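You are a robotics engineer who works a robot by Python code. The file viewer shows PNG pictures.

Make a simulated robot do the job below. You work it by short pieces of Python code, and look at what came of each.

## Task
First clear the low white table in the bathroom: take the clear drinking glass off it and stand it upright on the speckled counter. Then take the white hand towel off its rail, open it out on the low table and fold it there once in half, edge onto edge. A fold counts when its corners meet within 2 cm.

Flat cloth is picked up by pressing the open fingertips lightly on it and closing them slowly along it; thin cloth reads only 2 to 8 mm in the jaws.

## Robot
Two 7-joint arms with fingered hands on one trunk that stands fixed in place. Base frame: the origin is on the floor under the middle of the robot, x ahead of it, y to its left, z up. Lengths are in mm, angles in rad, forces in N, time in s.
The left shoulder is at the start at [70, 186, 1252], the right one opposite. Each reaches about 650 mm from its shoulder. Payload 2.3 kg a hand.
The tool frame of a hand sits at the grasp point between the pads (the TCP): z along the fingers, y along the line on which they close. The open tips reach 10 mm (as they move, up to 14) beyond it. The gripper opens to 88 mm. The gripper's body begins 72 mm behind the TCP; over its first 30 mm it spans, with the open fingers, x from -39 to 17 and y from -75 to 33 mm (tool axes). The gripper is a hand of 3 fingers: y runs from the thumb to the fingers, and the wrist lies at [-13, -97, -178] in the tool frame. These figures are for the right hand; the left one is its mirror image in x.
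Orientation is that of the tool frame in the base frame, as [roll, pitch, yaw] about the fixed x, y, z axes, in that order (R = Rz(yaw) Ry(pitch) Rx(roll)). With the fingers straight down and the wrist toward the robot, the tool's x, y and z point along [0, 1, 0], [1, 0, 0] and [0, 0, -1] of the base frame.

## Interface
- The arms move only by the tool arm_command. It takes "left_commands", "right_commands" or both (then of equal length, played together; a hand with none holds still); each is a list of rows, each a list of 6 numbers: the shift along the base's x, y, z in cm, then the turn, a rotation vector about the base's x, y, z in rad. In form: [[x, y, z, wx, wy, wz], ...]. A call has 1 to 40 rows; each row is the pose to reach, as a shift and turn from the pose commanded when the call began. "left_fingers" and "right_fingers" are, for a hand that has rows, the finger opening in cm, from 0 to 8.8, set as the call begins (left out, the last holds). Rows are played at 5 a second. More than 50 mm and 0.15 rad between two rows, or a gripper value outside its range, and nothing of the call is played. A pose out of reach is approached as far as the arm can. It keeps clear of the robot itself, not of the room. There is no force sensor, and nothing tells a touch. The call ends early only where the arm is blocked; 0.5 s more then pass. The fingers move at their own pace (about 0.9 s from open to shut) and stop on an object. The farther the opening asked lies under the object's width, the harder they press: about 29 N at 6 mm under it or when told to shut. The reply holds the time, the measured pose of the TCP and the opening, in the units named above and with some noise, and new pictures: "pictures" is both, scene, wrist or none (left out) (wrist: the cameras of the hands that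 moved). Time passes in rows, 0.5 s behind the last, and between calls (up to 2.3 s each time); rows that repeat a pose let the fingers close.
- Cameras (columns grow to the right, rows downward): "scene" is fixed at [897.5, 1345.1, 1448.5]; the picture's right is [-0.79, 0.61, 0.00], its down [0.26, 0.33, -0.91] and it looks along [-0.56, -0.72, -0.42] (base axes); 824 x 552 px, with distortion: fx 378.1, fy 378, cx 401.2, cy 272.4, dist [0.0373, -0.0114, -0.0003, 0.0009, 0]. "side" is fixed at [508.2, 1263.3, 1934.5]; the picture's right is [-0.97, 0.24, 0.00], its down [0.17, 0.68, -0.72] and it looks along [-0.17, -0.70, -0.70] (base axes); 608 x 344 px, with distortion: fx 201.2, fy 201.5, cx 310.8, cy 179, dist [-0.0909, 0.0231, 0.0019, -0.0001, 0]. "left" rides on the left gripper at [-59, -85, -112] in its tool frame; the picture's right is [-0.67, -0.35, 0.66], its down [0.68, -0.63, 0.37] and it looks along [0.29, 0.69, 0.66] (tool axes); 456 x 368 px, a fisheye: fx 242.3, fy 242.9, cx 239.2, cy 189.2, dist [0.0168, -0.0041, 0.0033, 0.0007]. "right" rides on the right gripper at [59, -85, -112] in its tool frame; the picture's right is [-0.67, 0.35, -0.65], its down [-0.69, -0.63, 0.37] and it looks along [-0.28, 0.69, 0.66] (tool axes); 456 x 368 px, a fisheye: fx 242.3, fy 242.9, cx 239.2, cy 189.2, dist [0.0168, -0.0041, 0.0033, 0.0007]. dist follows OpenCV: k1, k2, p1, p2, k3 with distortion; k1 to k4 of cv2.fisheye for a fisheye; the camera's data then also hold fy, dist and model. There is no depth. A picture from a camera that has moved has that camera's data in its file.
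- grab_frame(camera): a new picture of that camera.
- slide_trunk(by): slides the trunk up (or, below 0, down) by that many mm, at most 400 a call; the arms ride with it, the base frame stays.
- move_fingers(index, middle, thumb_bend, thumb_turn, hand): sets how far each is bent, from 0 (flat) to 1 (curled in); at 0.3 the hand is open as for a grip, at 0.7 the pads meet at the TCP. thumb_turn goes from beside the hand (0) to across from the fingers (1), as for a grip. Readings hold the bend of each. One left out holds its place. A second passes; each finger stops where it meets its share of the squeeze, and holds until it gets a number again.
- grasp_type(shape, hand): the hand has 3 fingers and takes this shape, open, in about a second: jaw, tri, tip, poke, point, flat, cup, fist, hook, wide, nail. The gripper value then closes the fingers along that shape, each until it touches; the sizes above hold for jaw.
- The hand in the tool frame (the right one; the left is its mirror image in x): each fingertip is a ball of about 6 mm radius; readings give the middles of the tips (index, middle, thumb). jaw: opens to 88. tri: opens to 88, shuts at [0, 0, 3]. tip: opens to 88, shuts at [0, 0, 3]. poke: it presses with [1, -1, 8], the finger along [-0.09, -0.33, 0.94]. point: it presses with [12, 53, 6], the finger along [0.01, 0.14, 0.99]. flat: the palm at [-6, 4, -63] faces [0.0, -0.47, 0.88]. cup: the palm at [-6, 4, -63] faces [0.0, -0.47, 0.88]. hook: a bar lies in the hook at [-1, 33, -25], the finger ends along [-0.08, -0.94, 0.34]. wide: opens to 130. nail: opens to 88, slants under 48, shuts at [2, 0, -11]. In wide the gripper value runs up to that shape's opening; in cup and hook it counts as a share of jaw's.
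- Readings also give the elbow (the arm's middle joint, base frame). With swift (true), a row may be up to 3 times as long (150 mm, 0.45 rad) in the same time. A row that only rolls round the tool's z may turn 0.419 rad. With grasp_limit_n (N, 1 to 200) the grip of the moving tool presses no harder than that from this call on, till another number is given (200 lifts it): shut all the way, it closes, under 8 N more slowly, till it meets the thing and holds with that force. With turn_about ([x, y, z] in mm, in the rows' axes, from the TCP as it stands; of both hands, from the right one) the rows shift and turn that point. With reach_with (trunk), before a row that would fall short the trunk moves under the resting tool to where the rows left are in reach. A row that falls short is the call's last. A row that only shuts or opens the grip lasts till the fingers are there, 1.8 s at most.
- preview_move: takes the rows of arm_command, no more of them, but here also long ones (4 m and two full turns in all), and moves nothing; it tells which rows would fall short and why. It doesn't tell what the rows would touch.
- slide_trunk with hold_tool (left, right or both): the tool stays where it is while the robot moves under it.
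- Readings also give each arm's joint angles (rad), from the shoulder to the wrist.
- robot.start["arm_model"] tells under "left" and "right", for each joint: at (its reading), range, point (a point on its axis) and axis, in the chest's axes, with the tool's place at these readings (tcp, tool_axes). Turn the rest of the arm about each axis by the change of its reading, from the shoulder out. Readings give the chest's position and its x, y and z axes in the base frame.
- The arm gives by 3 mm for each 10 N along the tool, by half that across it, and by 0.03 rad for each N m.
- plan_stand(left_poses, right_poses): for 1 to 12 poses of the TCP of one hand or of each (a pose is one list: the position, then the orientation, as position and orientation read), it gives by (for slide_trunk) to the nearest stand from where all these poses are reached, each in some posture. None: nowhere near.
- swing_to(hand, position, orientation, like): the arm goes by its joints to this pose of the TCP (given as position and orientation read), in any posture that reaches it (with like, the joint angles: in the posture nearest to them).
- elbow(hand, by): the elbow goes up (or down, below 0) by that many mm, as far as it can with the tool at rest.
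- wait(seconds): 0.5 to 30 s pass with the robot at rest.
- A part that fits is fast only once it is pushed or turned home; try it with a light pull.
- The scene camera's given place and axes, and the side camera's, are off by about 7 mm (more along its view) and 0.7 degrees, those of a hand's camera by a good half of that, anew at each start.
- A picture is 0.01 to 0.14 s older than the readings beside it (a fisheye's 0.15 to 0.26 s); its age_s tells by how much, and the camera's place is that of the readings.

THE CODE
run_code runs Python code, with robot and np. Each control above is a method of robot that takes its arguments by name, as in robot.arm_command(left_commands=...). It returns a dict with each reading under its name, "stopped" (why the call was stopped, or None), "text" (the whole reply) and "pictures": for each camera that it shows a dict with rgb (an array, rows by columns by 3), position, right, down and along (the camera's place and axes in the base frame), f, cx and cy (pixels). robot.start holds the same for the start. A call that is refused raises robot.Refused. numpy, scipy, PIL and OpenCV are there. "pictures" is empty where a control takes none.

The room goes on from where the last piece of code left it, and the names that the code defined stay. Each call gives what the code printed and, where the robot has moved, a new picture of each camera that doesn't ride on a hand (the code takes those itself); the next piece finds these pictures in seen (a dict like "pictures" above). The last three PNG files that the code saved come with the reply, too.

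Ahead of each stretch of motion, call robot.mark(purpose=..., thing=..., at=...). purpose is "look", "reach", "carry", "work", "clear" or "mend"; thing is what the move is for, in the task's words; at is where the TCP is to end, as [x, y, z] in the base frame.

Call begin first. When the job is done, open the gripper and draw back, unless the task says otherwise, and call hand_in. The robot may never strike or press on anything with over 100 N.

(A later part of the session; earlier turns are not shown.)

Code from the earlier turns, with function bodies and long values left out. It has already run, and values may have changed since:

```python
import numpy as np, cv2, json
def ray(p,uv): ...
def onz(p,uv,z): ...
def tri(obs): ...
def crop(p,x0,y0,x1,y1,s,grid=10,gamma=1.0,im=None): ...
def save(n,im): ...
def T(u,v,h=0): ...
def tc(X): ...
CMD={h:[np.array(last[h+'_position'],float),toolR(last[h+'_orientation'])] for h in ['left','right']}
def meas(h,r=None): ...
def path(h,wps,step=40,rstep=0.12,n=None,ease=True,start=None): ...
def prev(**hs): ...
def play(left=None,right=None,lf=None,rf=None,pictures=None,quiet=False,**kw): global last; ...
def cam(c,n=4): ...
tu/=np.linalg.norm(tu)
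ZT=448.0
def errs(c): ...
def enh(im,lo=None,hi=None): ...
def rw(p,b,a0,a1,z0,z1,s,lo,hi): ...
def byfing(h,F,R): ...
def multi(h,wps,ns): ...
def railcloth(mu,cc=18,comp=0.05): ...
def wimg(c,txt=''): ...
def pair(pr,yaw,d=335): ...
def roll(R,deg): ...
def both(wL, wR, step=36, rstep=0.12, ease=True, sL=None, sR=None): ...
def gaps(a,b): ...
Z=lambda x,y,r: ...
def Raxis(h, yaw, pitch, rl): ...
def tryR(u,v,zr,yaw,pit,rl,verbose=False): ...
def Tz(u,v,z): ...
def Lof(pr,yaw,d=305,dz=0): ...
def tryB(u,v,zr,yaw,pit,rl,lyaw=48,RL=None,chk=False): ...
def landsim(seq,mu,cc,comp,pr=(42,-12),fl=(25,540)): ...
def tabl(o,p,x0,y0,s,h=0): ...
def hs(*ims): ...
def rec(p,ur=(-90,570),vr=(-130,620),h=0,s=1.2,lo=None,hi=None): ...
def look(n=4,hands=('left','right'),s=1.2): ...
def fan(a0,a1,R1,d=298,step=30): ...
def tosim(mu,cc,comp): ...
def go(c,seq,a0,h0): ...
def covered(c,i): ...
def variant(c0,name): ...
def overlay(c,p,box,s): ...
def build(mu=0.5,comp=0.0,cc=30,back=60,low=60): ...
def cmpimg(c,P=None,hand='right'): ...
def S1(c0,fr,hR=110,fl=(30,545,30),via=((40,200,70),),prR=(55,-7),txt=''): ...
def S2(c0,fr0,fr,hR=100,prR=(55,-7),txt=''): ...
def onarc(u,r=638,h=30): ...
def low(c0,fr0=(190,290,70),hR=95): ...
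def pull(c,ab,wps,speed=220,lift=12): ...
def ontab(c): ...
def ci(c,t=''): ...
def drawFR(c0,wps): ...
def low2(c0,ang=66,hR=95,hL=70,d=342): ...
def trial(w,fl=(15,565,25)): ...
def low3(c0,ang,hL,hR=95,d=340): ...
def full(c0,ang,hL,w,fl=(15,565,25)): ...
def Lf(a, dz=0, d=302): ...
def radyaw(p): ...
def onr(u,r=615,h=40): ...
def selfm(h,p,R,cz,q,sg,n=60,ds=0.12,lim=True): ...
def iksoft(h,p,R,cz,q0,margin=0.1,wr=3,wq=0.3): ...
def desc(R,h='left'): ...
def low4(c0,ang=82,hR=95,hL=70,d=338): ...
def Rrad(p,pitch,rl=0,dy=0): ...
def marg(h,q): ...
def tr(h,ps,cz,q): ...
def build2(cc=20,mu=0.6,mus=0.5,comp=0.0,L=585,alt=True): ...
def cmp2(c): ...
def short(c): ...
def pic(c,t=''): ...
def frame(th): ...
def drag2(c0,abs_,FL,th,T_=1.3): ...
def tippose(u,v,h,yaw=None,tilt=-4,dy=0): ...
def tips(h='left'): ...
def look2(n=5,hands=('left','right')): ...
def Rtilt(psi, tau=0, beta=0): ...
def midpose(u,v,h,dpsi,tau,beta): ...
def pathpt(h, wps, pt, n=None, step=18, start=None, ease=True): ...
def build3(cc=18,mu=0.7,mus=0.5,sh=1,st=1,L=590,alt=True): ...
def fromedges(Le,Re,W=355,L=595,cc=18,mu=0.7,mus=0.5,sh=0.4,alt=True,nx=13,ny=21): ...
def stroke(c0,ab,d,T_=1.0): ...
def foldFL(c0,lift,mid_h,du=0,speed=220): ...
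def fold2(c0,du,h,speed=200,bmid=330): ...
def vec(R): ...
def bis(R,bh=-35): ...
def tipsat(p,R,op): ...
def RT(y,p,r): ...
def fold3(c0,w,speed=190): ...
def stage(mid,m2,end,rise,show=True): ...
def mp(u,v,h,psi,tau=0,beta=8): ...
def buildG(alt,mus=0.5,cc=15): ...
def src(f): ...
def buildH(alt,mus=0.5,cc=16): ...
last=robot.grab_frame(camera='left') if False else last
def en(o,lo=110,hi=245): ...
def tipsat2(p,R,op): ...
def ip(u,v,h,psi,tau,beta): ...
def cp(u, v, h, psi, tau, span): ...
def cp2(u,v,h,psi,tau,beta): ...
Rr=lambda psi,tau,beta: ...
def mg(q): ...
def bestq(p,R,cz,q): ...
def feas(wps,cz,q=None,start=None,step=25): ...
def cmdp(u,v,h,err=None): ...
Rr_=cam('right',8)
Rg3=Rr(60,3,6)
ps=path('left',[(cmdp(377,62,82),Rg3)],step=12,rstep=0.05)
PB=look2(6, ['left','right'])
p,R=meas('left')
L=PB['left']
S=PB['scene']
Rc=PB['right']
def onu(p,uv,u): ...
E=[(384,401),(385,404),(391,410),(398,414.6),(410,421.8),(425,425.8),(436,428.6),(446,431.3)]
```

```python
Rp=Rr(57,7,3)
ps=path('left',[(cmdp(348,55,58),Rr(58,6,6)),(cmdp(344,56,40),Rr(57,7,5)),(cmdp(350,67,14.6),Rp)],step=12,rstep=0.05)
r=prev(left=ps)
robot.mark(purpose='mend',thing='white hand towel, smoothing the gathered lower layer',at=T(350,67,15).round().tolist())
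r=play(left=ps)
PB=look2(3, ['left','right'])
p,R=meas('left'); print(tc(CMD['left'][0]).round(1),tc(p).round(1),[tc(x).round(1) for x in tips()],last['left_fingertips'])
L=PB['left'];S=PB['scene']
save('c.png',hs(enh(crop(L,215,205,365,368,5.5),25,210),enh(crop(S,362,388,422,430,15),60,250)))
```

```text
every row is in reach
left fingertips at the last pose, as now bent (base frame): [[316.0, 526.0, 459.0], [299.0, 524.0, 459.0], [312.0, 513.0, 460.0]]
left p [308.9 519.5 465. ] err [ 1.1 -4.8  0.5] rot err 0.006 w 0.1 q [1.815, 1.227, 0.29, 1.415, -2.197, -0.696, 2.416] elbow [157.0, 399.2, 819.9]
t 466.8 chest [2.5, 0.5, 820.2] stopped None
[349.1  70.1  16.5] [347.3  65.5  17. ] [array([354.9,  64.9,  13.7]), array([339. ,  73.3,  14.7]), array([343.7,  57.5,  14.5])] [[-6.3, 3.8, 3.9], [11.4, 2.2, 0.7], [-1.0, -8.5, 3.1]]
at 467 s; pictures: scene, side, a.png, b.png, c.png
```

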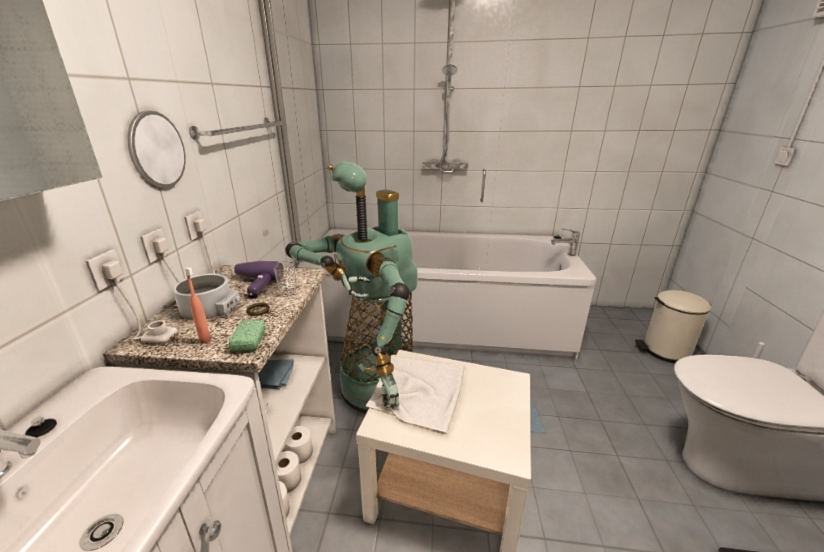

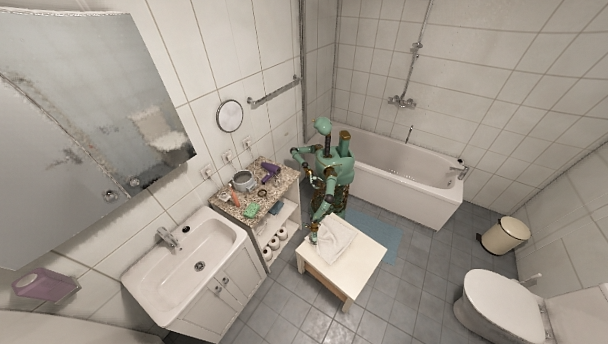

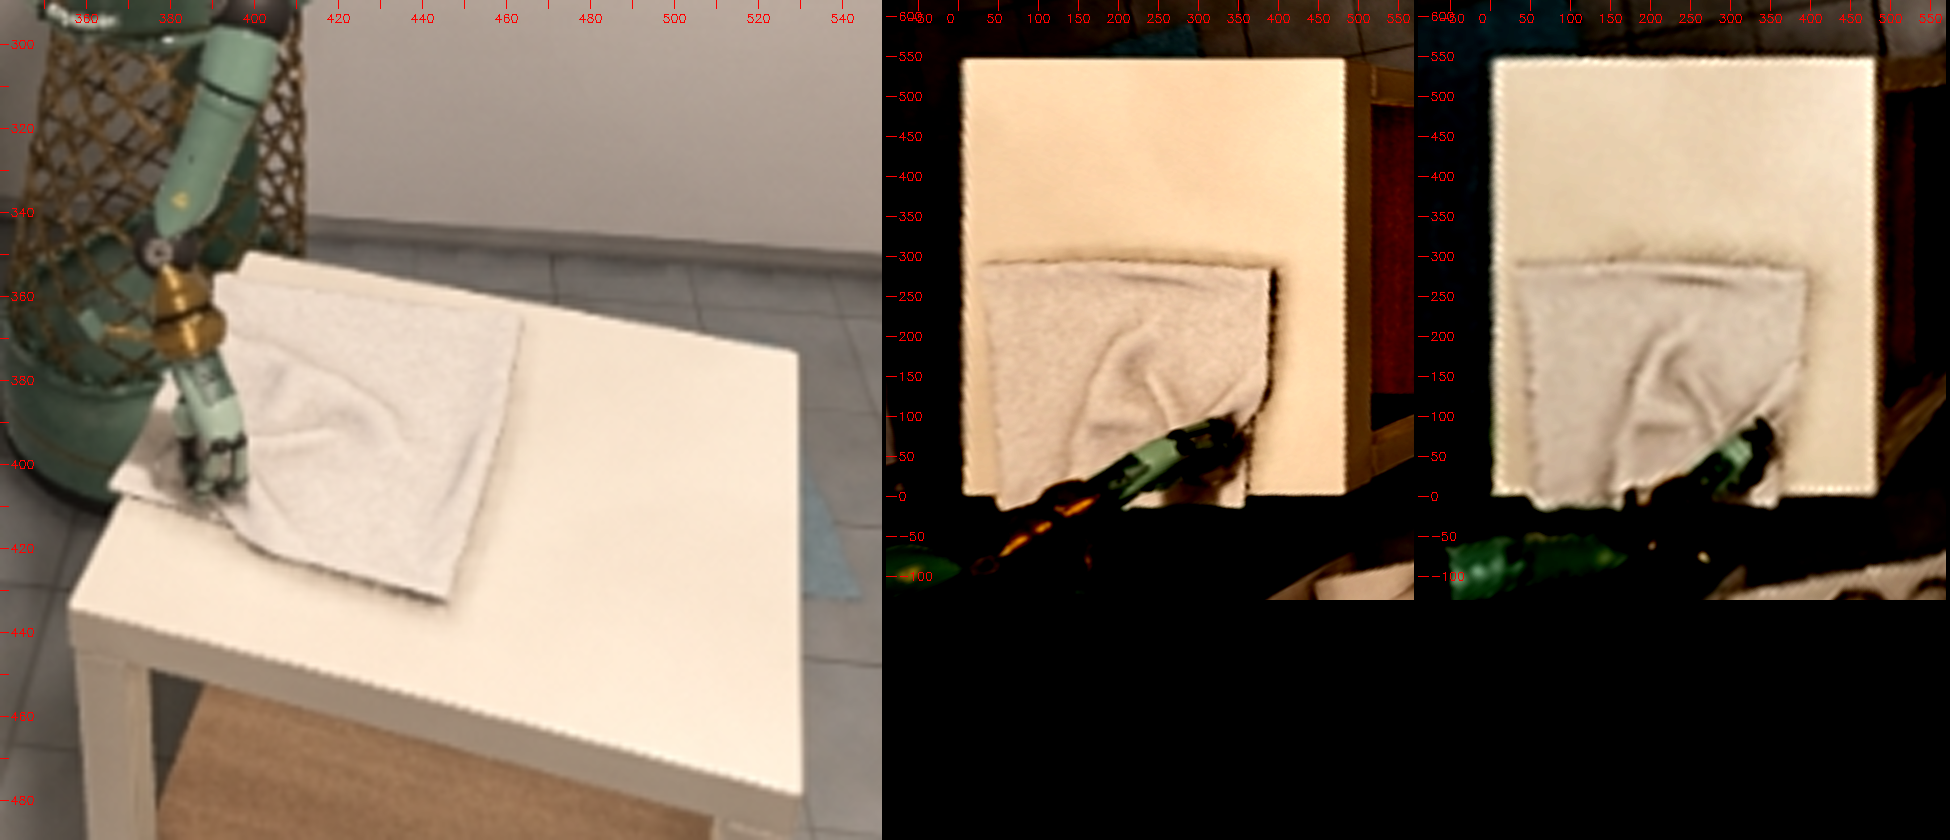

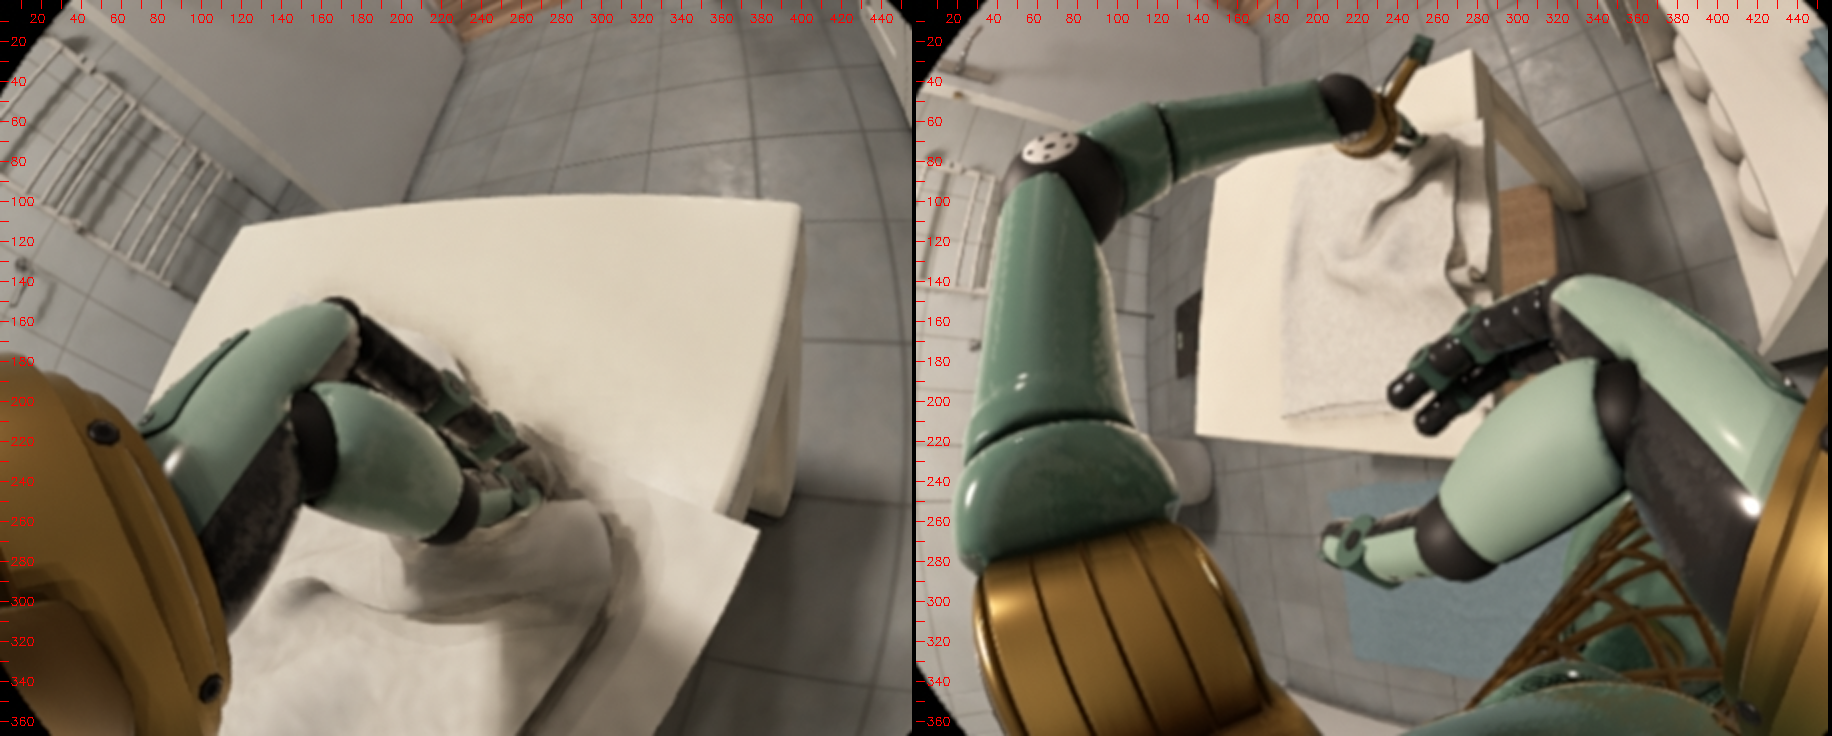

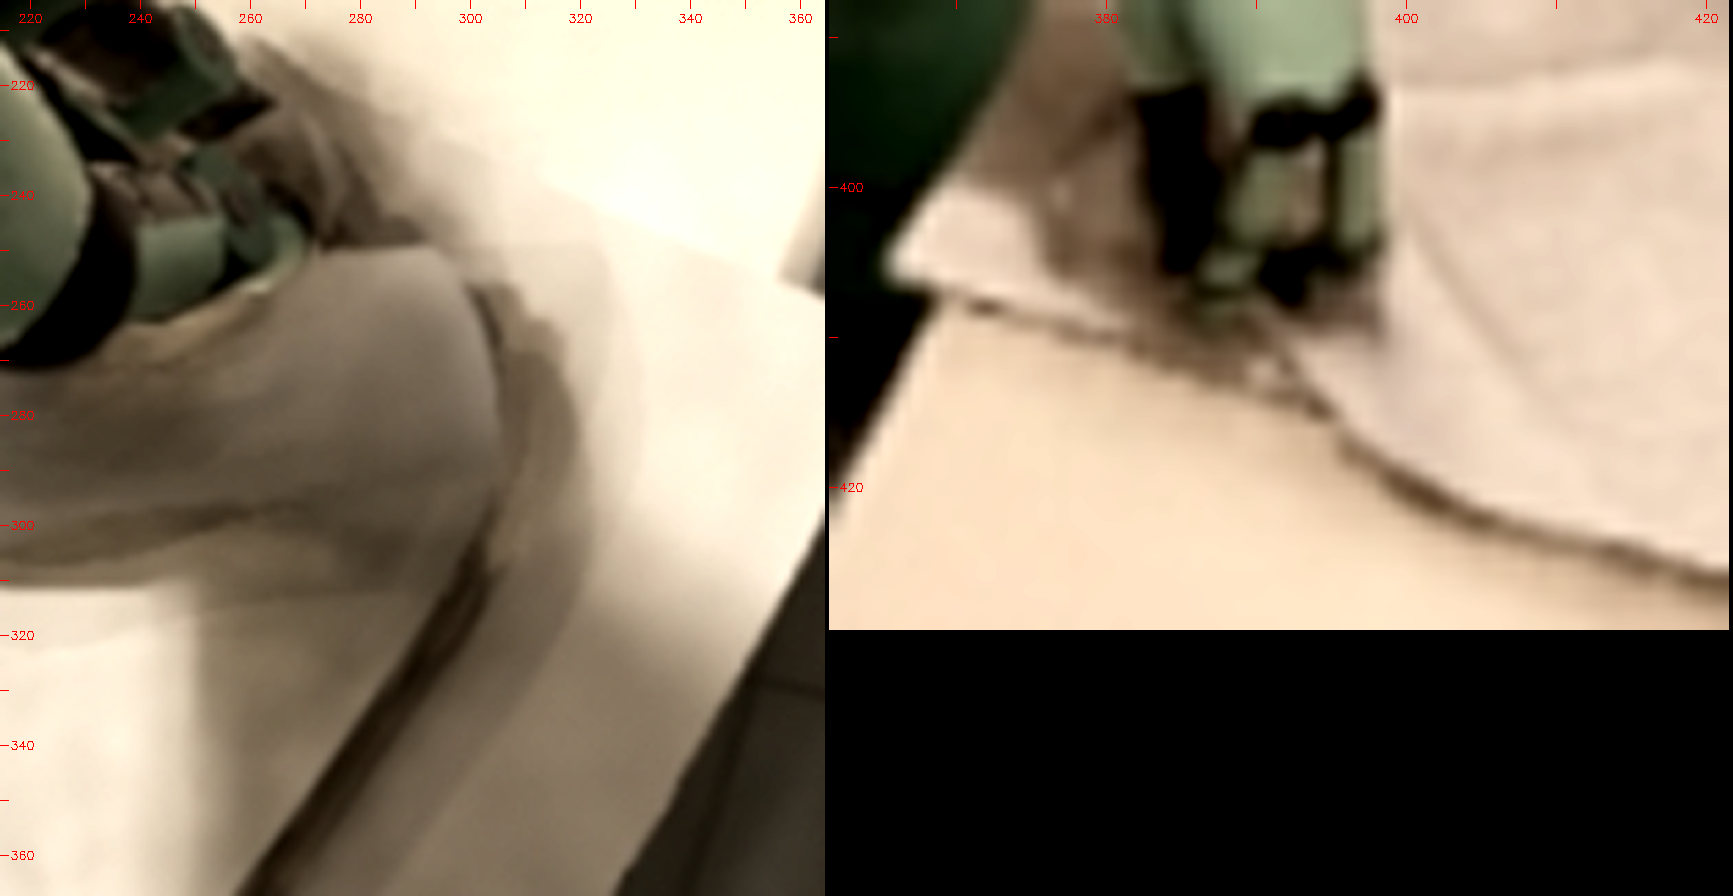

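```python
c=tc(CMD['left'][0])
ps=path('left',[(T(c[0]+33,c[1]-3,c[2]),Rr(64,7,3))],step=6,rstep=0.05)
r=prev(left=ps)
robot.mark(purpose='mend',thing='white hand towel, smoothing the gathered lower layer',at=ps[-1][0].round().tolist())
r=play(left=ps)
PB=look2(3, ['left','right'])
p,R=meas('left'); print(tc(CMD['left'][0]).round(1),tc(p).round(1),[tc(x).round(1) for x in tips()],last['left_fingertips'])
L=PB['left'];S=PB['scene']
save('c.png',hs(enh(crop(L,215,205,395,368,5),25,210),enh(crop(PB['right'],225,40,305,160,7),40,240)))
```

```text
every row is in reach
left fingertips at the last pose, as now bent (base frame): [[345.0, 543.0, 459.0], [328.0, 539.0, 460.0], [342.0, 529.0, 460.0]]
left p [337.8 536.4 465.6] err [ 1.2 -4.3  1.1] rot err 0.005 w 0.1 q [1.63, 1.058, 0.387, 1.122, -1.82, -0.661, 2.248] elbow [191.3, 379.3, 806.4]
t 468.7 chest [2.3, 0.7, 820.1] stopped None
[382.1  67.1  16.5] [380.6  62.9  17.6] [array([388.3,  63.2,  14.3]), array([371.5,  69.8,  15.4]), array([378. ,  54.6,  15.1])] [[-6.3, 3.8, 3.9], [11.4, 2.2, 0.7], [-1.0, -8.5, 3.1]]
at 469 s; pictures: scene, side, a.png, b.png, c.png
```

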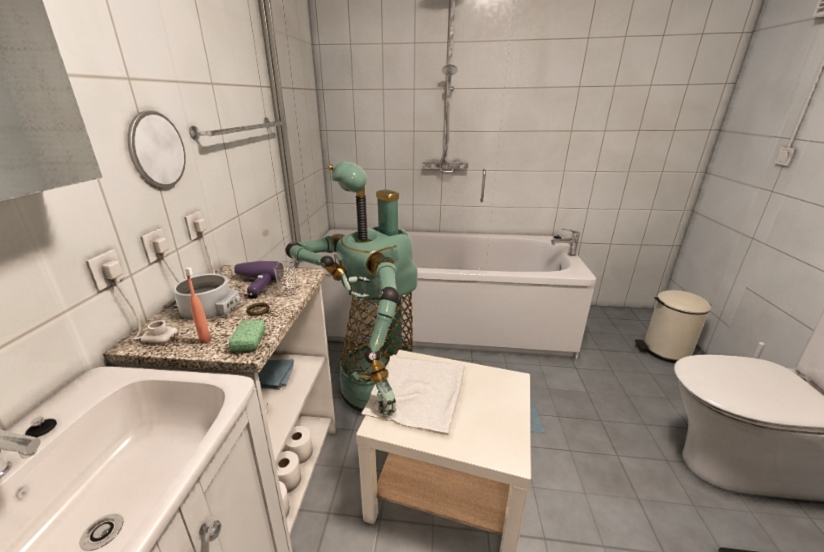

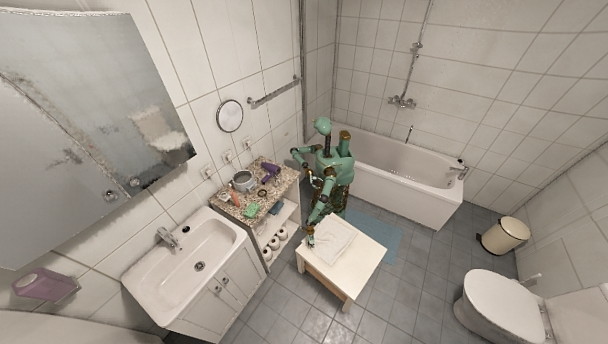

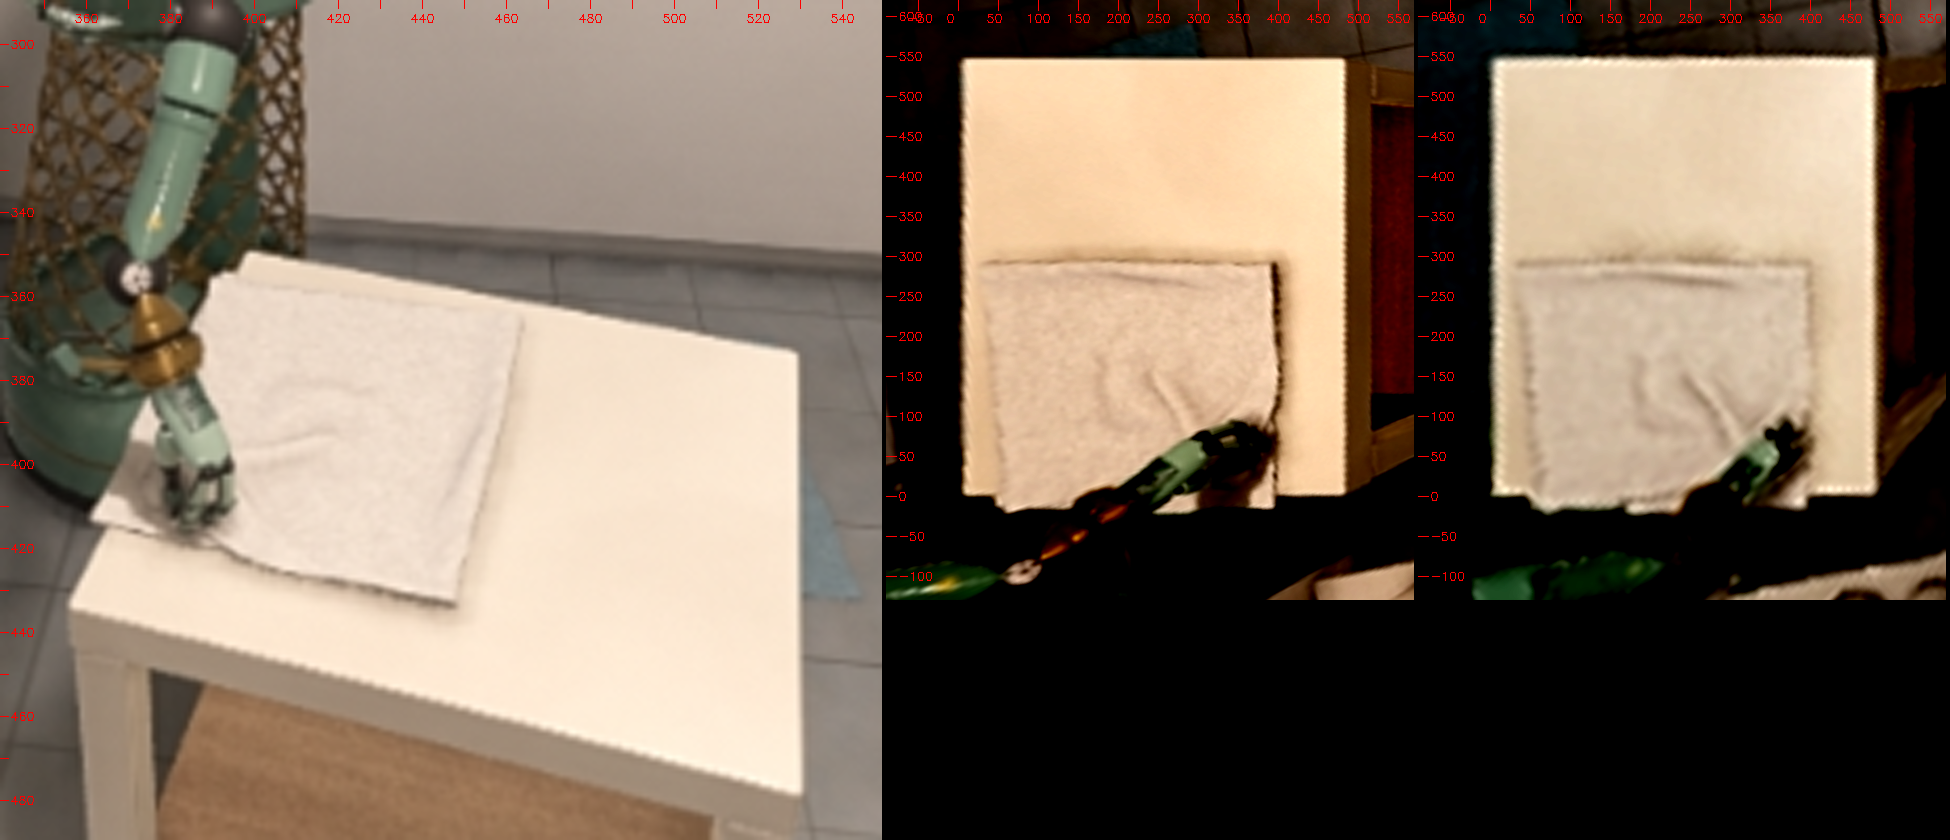

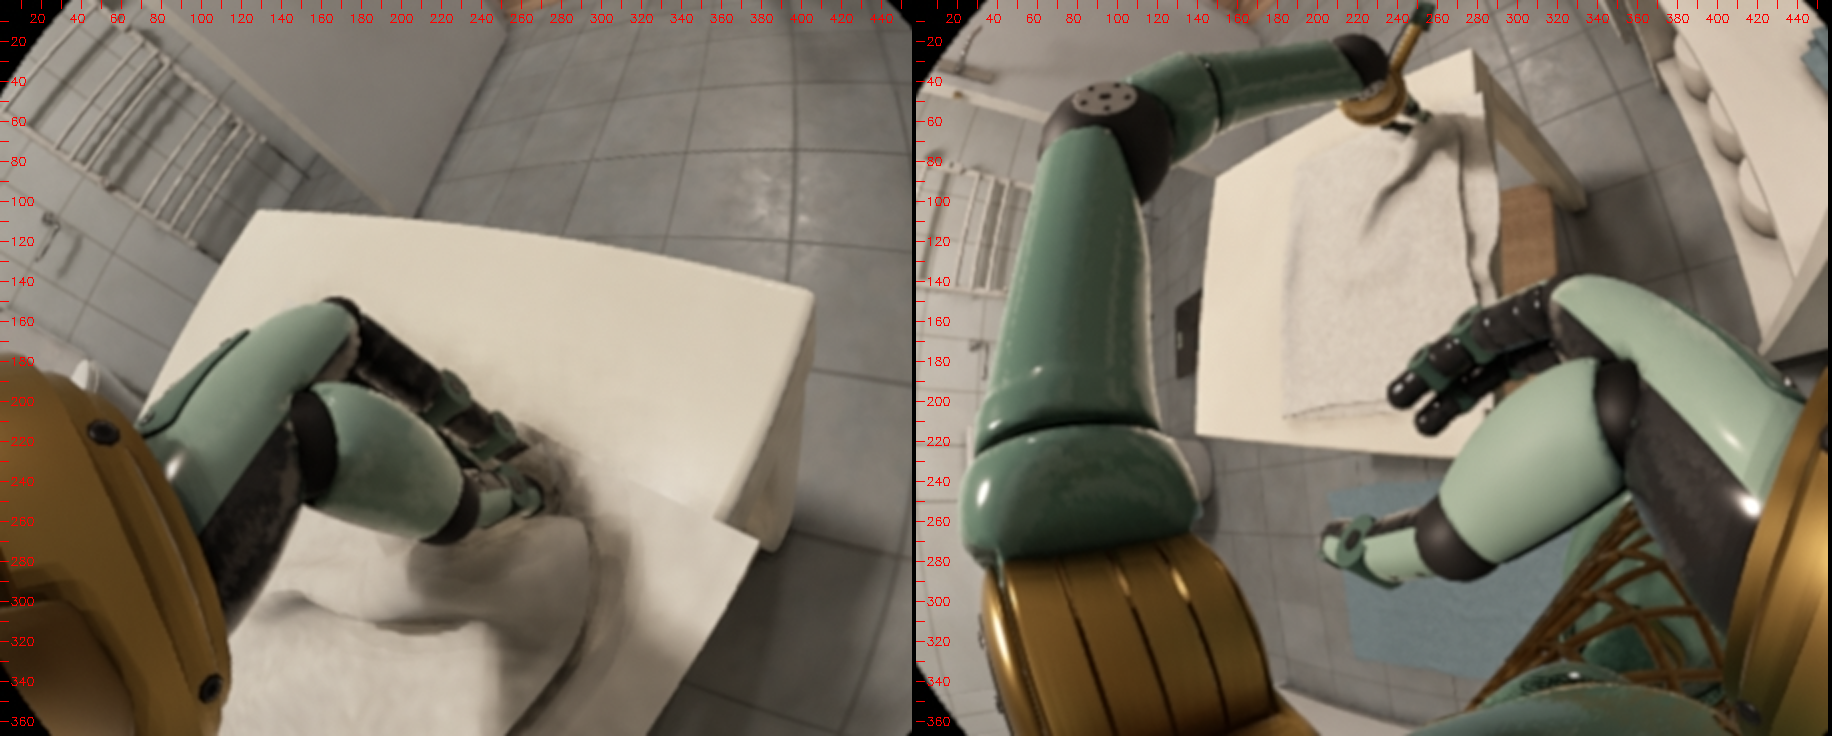

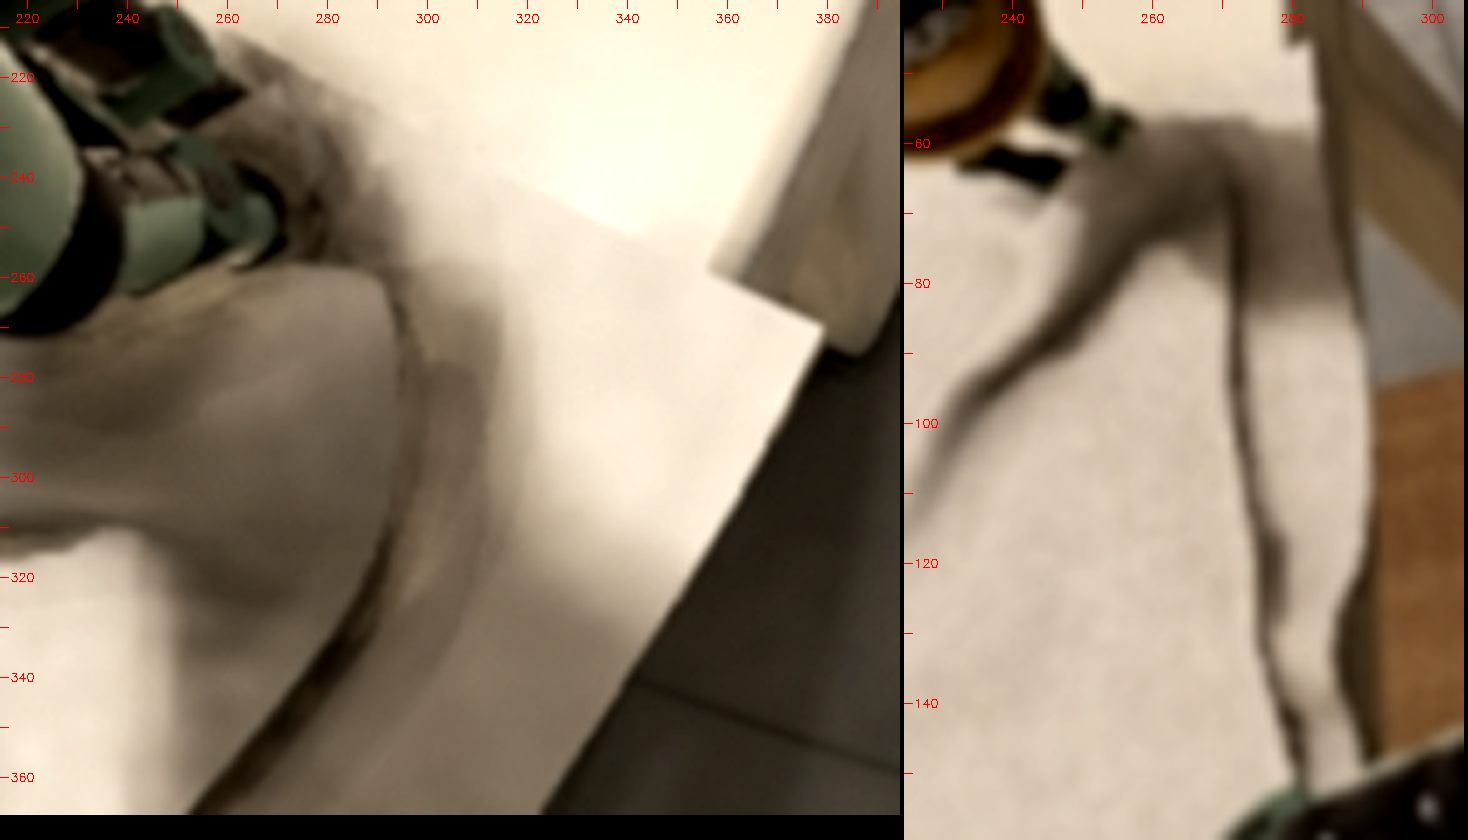

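```python
S=cam('scene',10);D=cam('side',10);Rc=cam('right',8)
for nm,uv,h in [('NR',(379.3,270),4),('tbl corner',(408,144),0),('tbl edge',(356.5,258),0),('low near',(323,367),4),('top near',(253,367),9),('top near',(285,325),10)]:
    print(nm,h,tc(onz(L,uv,ZT+h)).round(1))
for nm,uv,h in [('low near',(291.5,100),4),('top near',(272,100),9),('low near',(289,120),4),('top near',(274.5,120),9),('low',(286,133),10),('top',(275.5,133),15),('low',(290,147),4),('top',(281,148),9),('NR',(283,45.5),4),('tbl',(292,130),0),('tbl',(292,150),0),('tbl corner',(279,23),0)]:
    print('R',nm,h,tc(onz(Rc,uv,ZT+h)).round(1))
save('c.png',hs(crop(S,378,345,410,377,24),enh(crop(D,318,205,345,232,28),100,250)))
save('a.png',hs(enh(rec(D,ur=(0,460),vr=(-50,330),h=8,s=2),130,240),enh(rec(S,ur=(0,460),vr=(-50,330),h=8,s=2),130,250)))
```

```text
NR 4 [399.8 -11.1   4. ]
tbl corner 0 [481.9   1.5   0. ]
tbl edge 0 [400.5   4.7   0. ]
low near 4 [337.8 -13.    4. ]
top near 9 [312.3  20.1   9. ]
top near 10 [347.2  18.8  10. ]
R low near 4 [258.3 -23.6   4. ]
R top near 9 [266.5  19.1   9. ]
R low near 4 [216.1 -16.    4. ]
R top near 9 [220.3  14.3   9. ]
R low 10 [188.  -11.4  10. ]
R top 15 [190.    9.2  15. ]
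R low 4 [160.6 -16.4   4. ]
R top 9 [159.6   0.8   9. ]
R NR 4 [401.8 -12.1   4. ]
R tbl 0 [195.7 -19.9   0. ]
R tbl 0 [155.2 -18.6   0. ]
R tbl corner 0 [480.5  -4.6   0. ]
at 469 s; pictures: c.png, a.png
```

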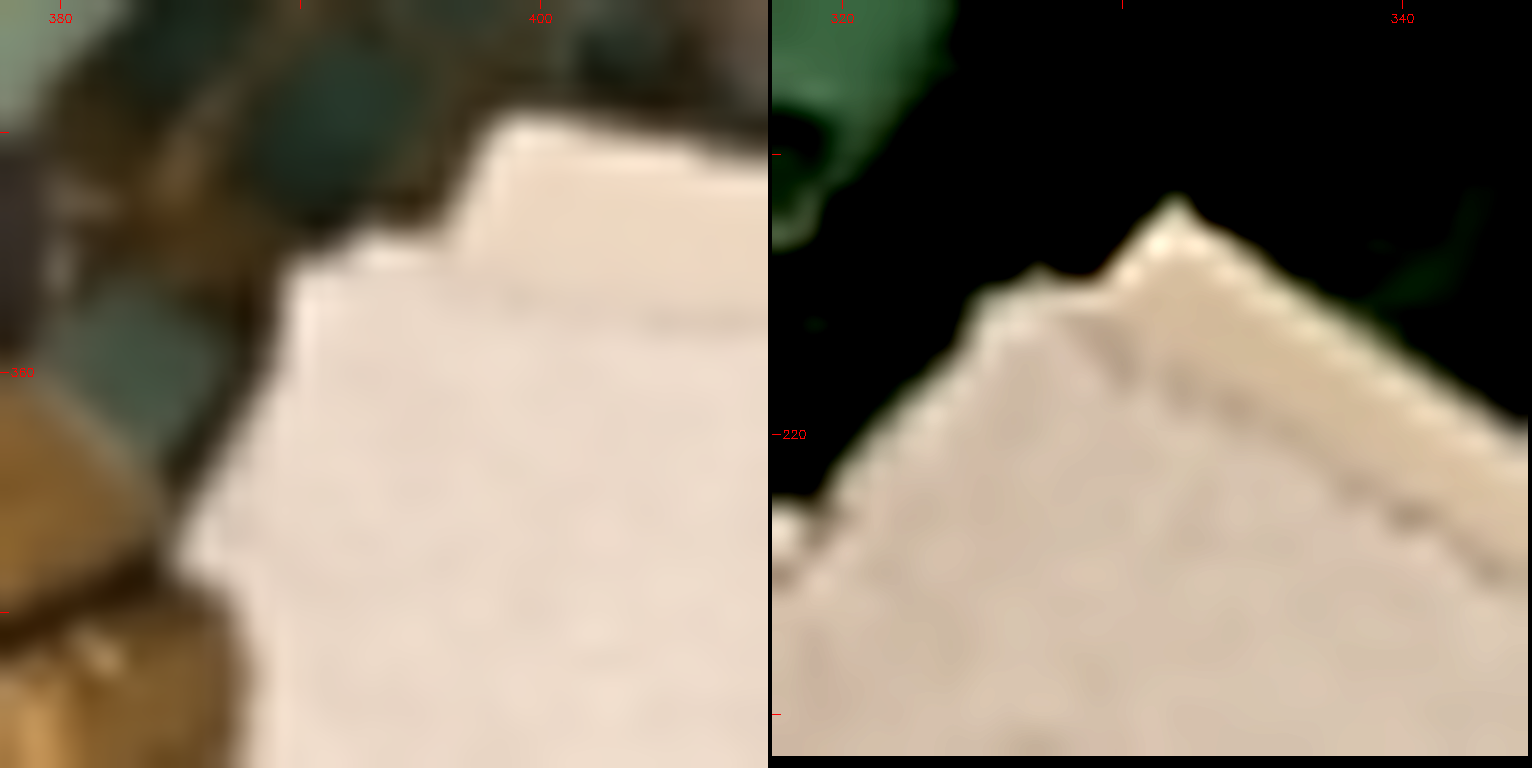

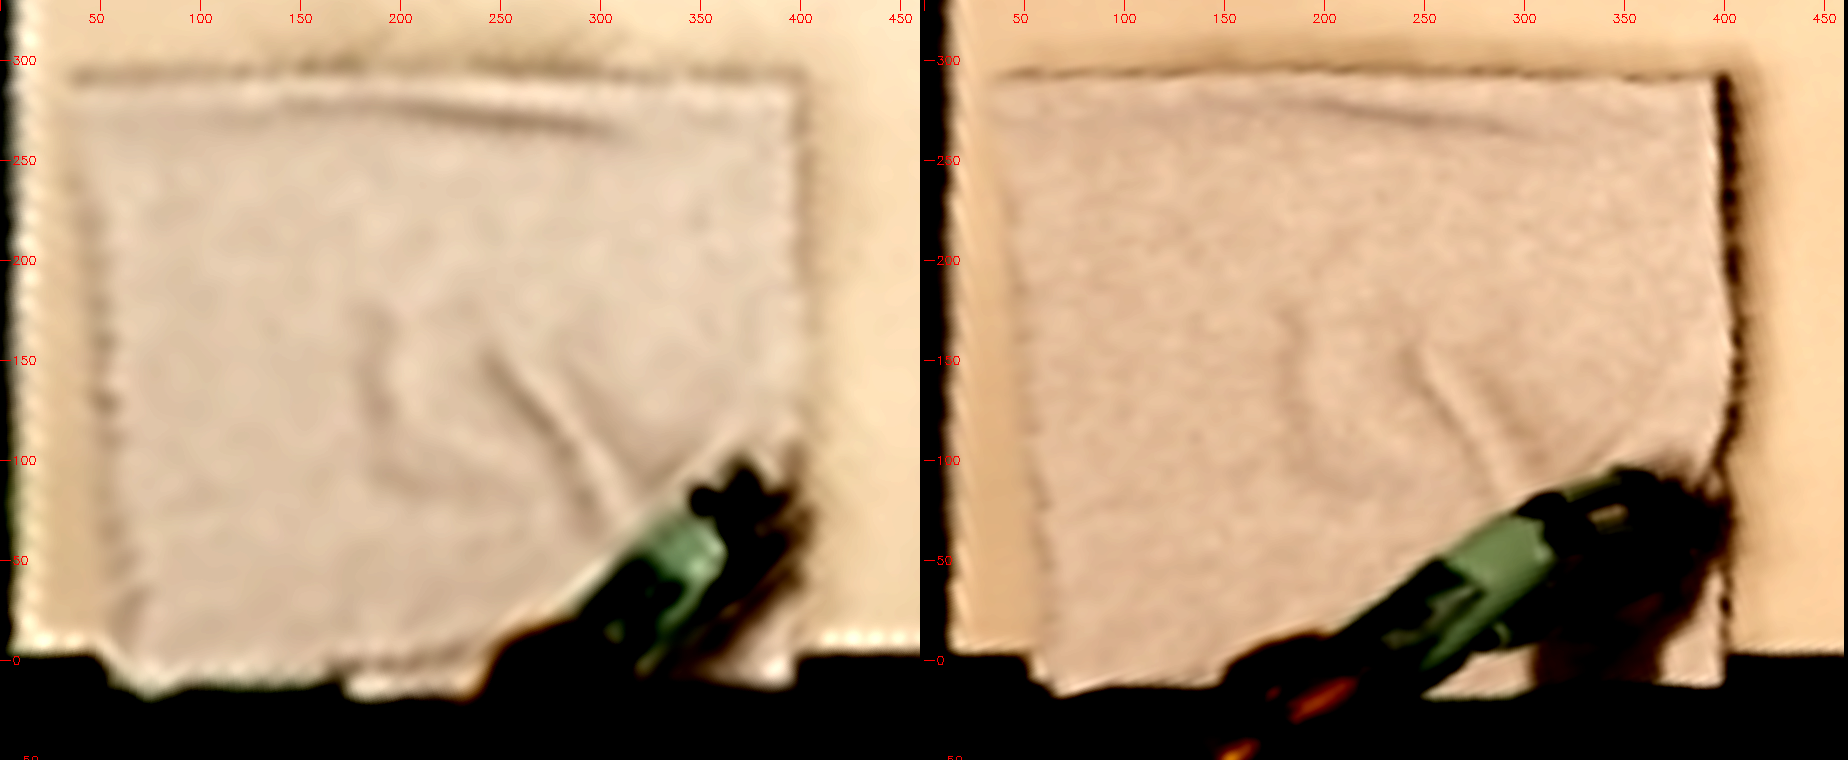

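```python
REF={'S':S,'D':D,'R':Rc}
ps=path('left',[(cmdp(374,68,55),Rr(62,5,6)),(cmdp(347,69,118),Rr(60,3,8))],step=13,rstep=0.05)
r=prev(left=ps)
robot.mark(purpose='work',thing='white hand towel, far right corner onto the near right corner',at=T(347,69,118).round().tolist())
r=play(left=ps)
PB=look2(6, ['left','right'])
p,R=meas('left'); print(tc(CMD['left'][0]).round(1),tc(p).round(1),[tc(x).round(1) for x in tips()],last['left_fingertips'])
L=PB['left'];S=PB['scene'];D=PB['side']
save('c.png',np.vstack([hs(enh(crop(REF['S'],355,385,475,440,8),90,250),enh(crop(REF['S'],378,345,418,385,11),90,250)),hs(enh(crop(S,355,385,475,440,8),90,250),enh(crop(S,378,345,418,385,11),90,250))]))
```

```text
every row is in reach
left fingertips at the last pose, as now bent (base frame): [[312.0, 526.0, 561.0], [296.0, 523.0, 564.0], [308.0, 513.0, 564.0]]
left p [307.9 522.  564.5] err [ 3.7 -2.3 -3.4] rot err 0.011 w 0.1 q [2.663, 1.679, 0.314, 1.569, -2.196, -1.405, 1.73] elbow [83.8, 414.6, 792.4]
t 471.1 chest [2.2, 2.5, 819.2] stopped None
[346.1  72.1 119.9] [347.9  68.1 116.5] [array([355.2,  67.7, 112.5]), array([339. ,  75.5, 114.9]), array([344.5,  59.9, 114.6])] [[-6.3, 3.8, 3.9], [11.4, 2.2, 0.7], [-1.0, -8.5, 3.1]]
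at 471 s; pictures: scene, side, a.png, b.png, c.png
```

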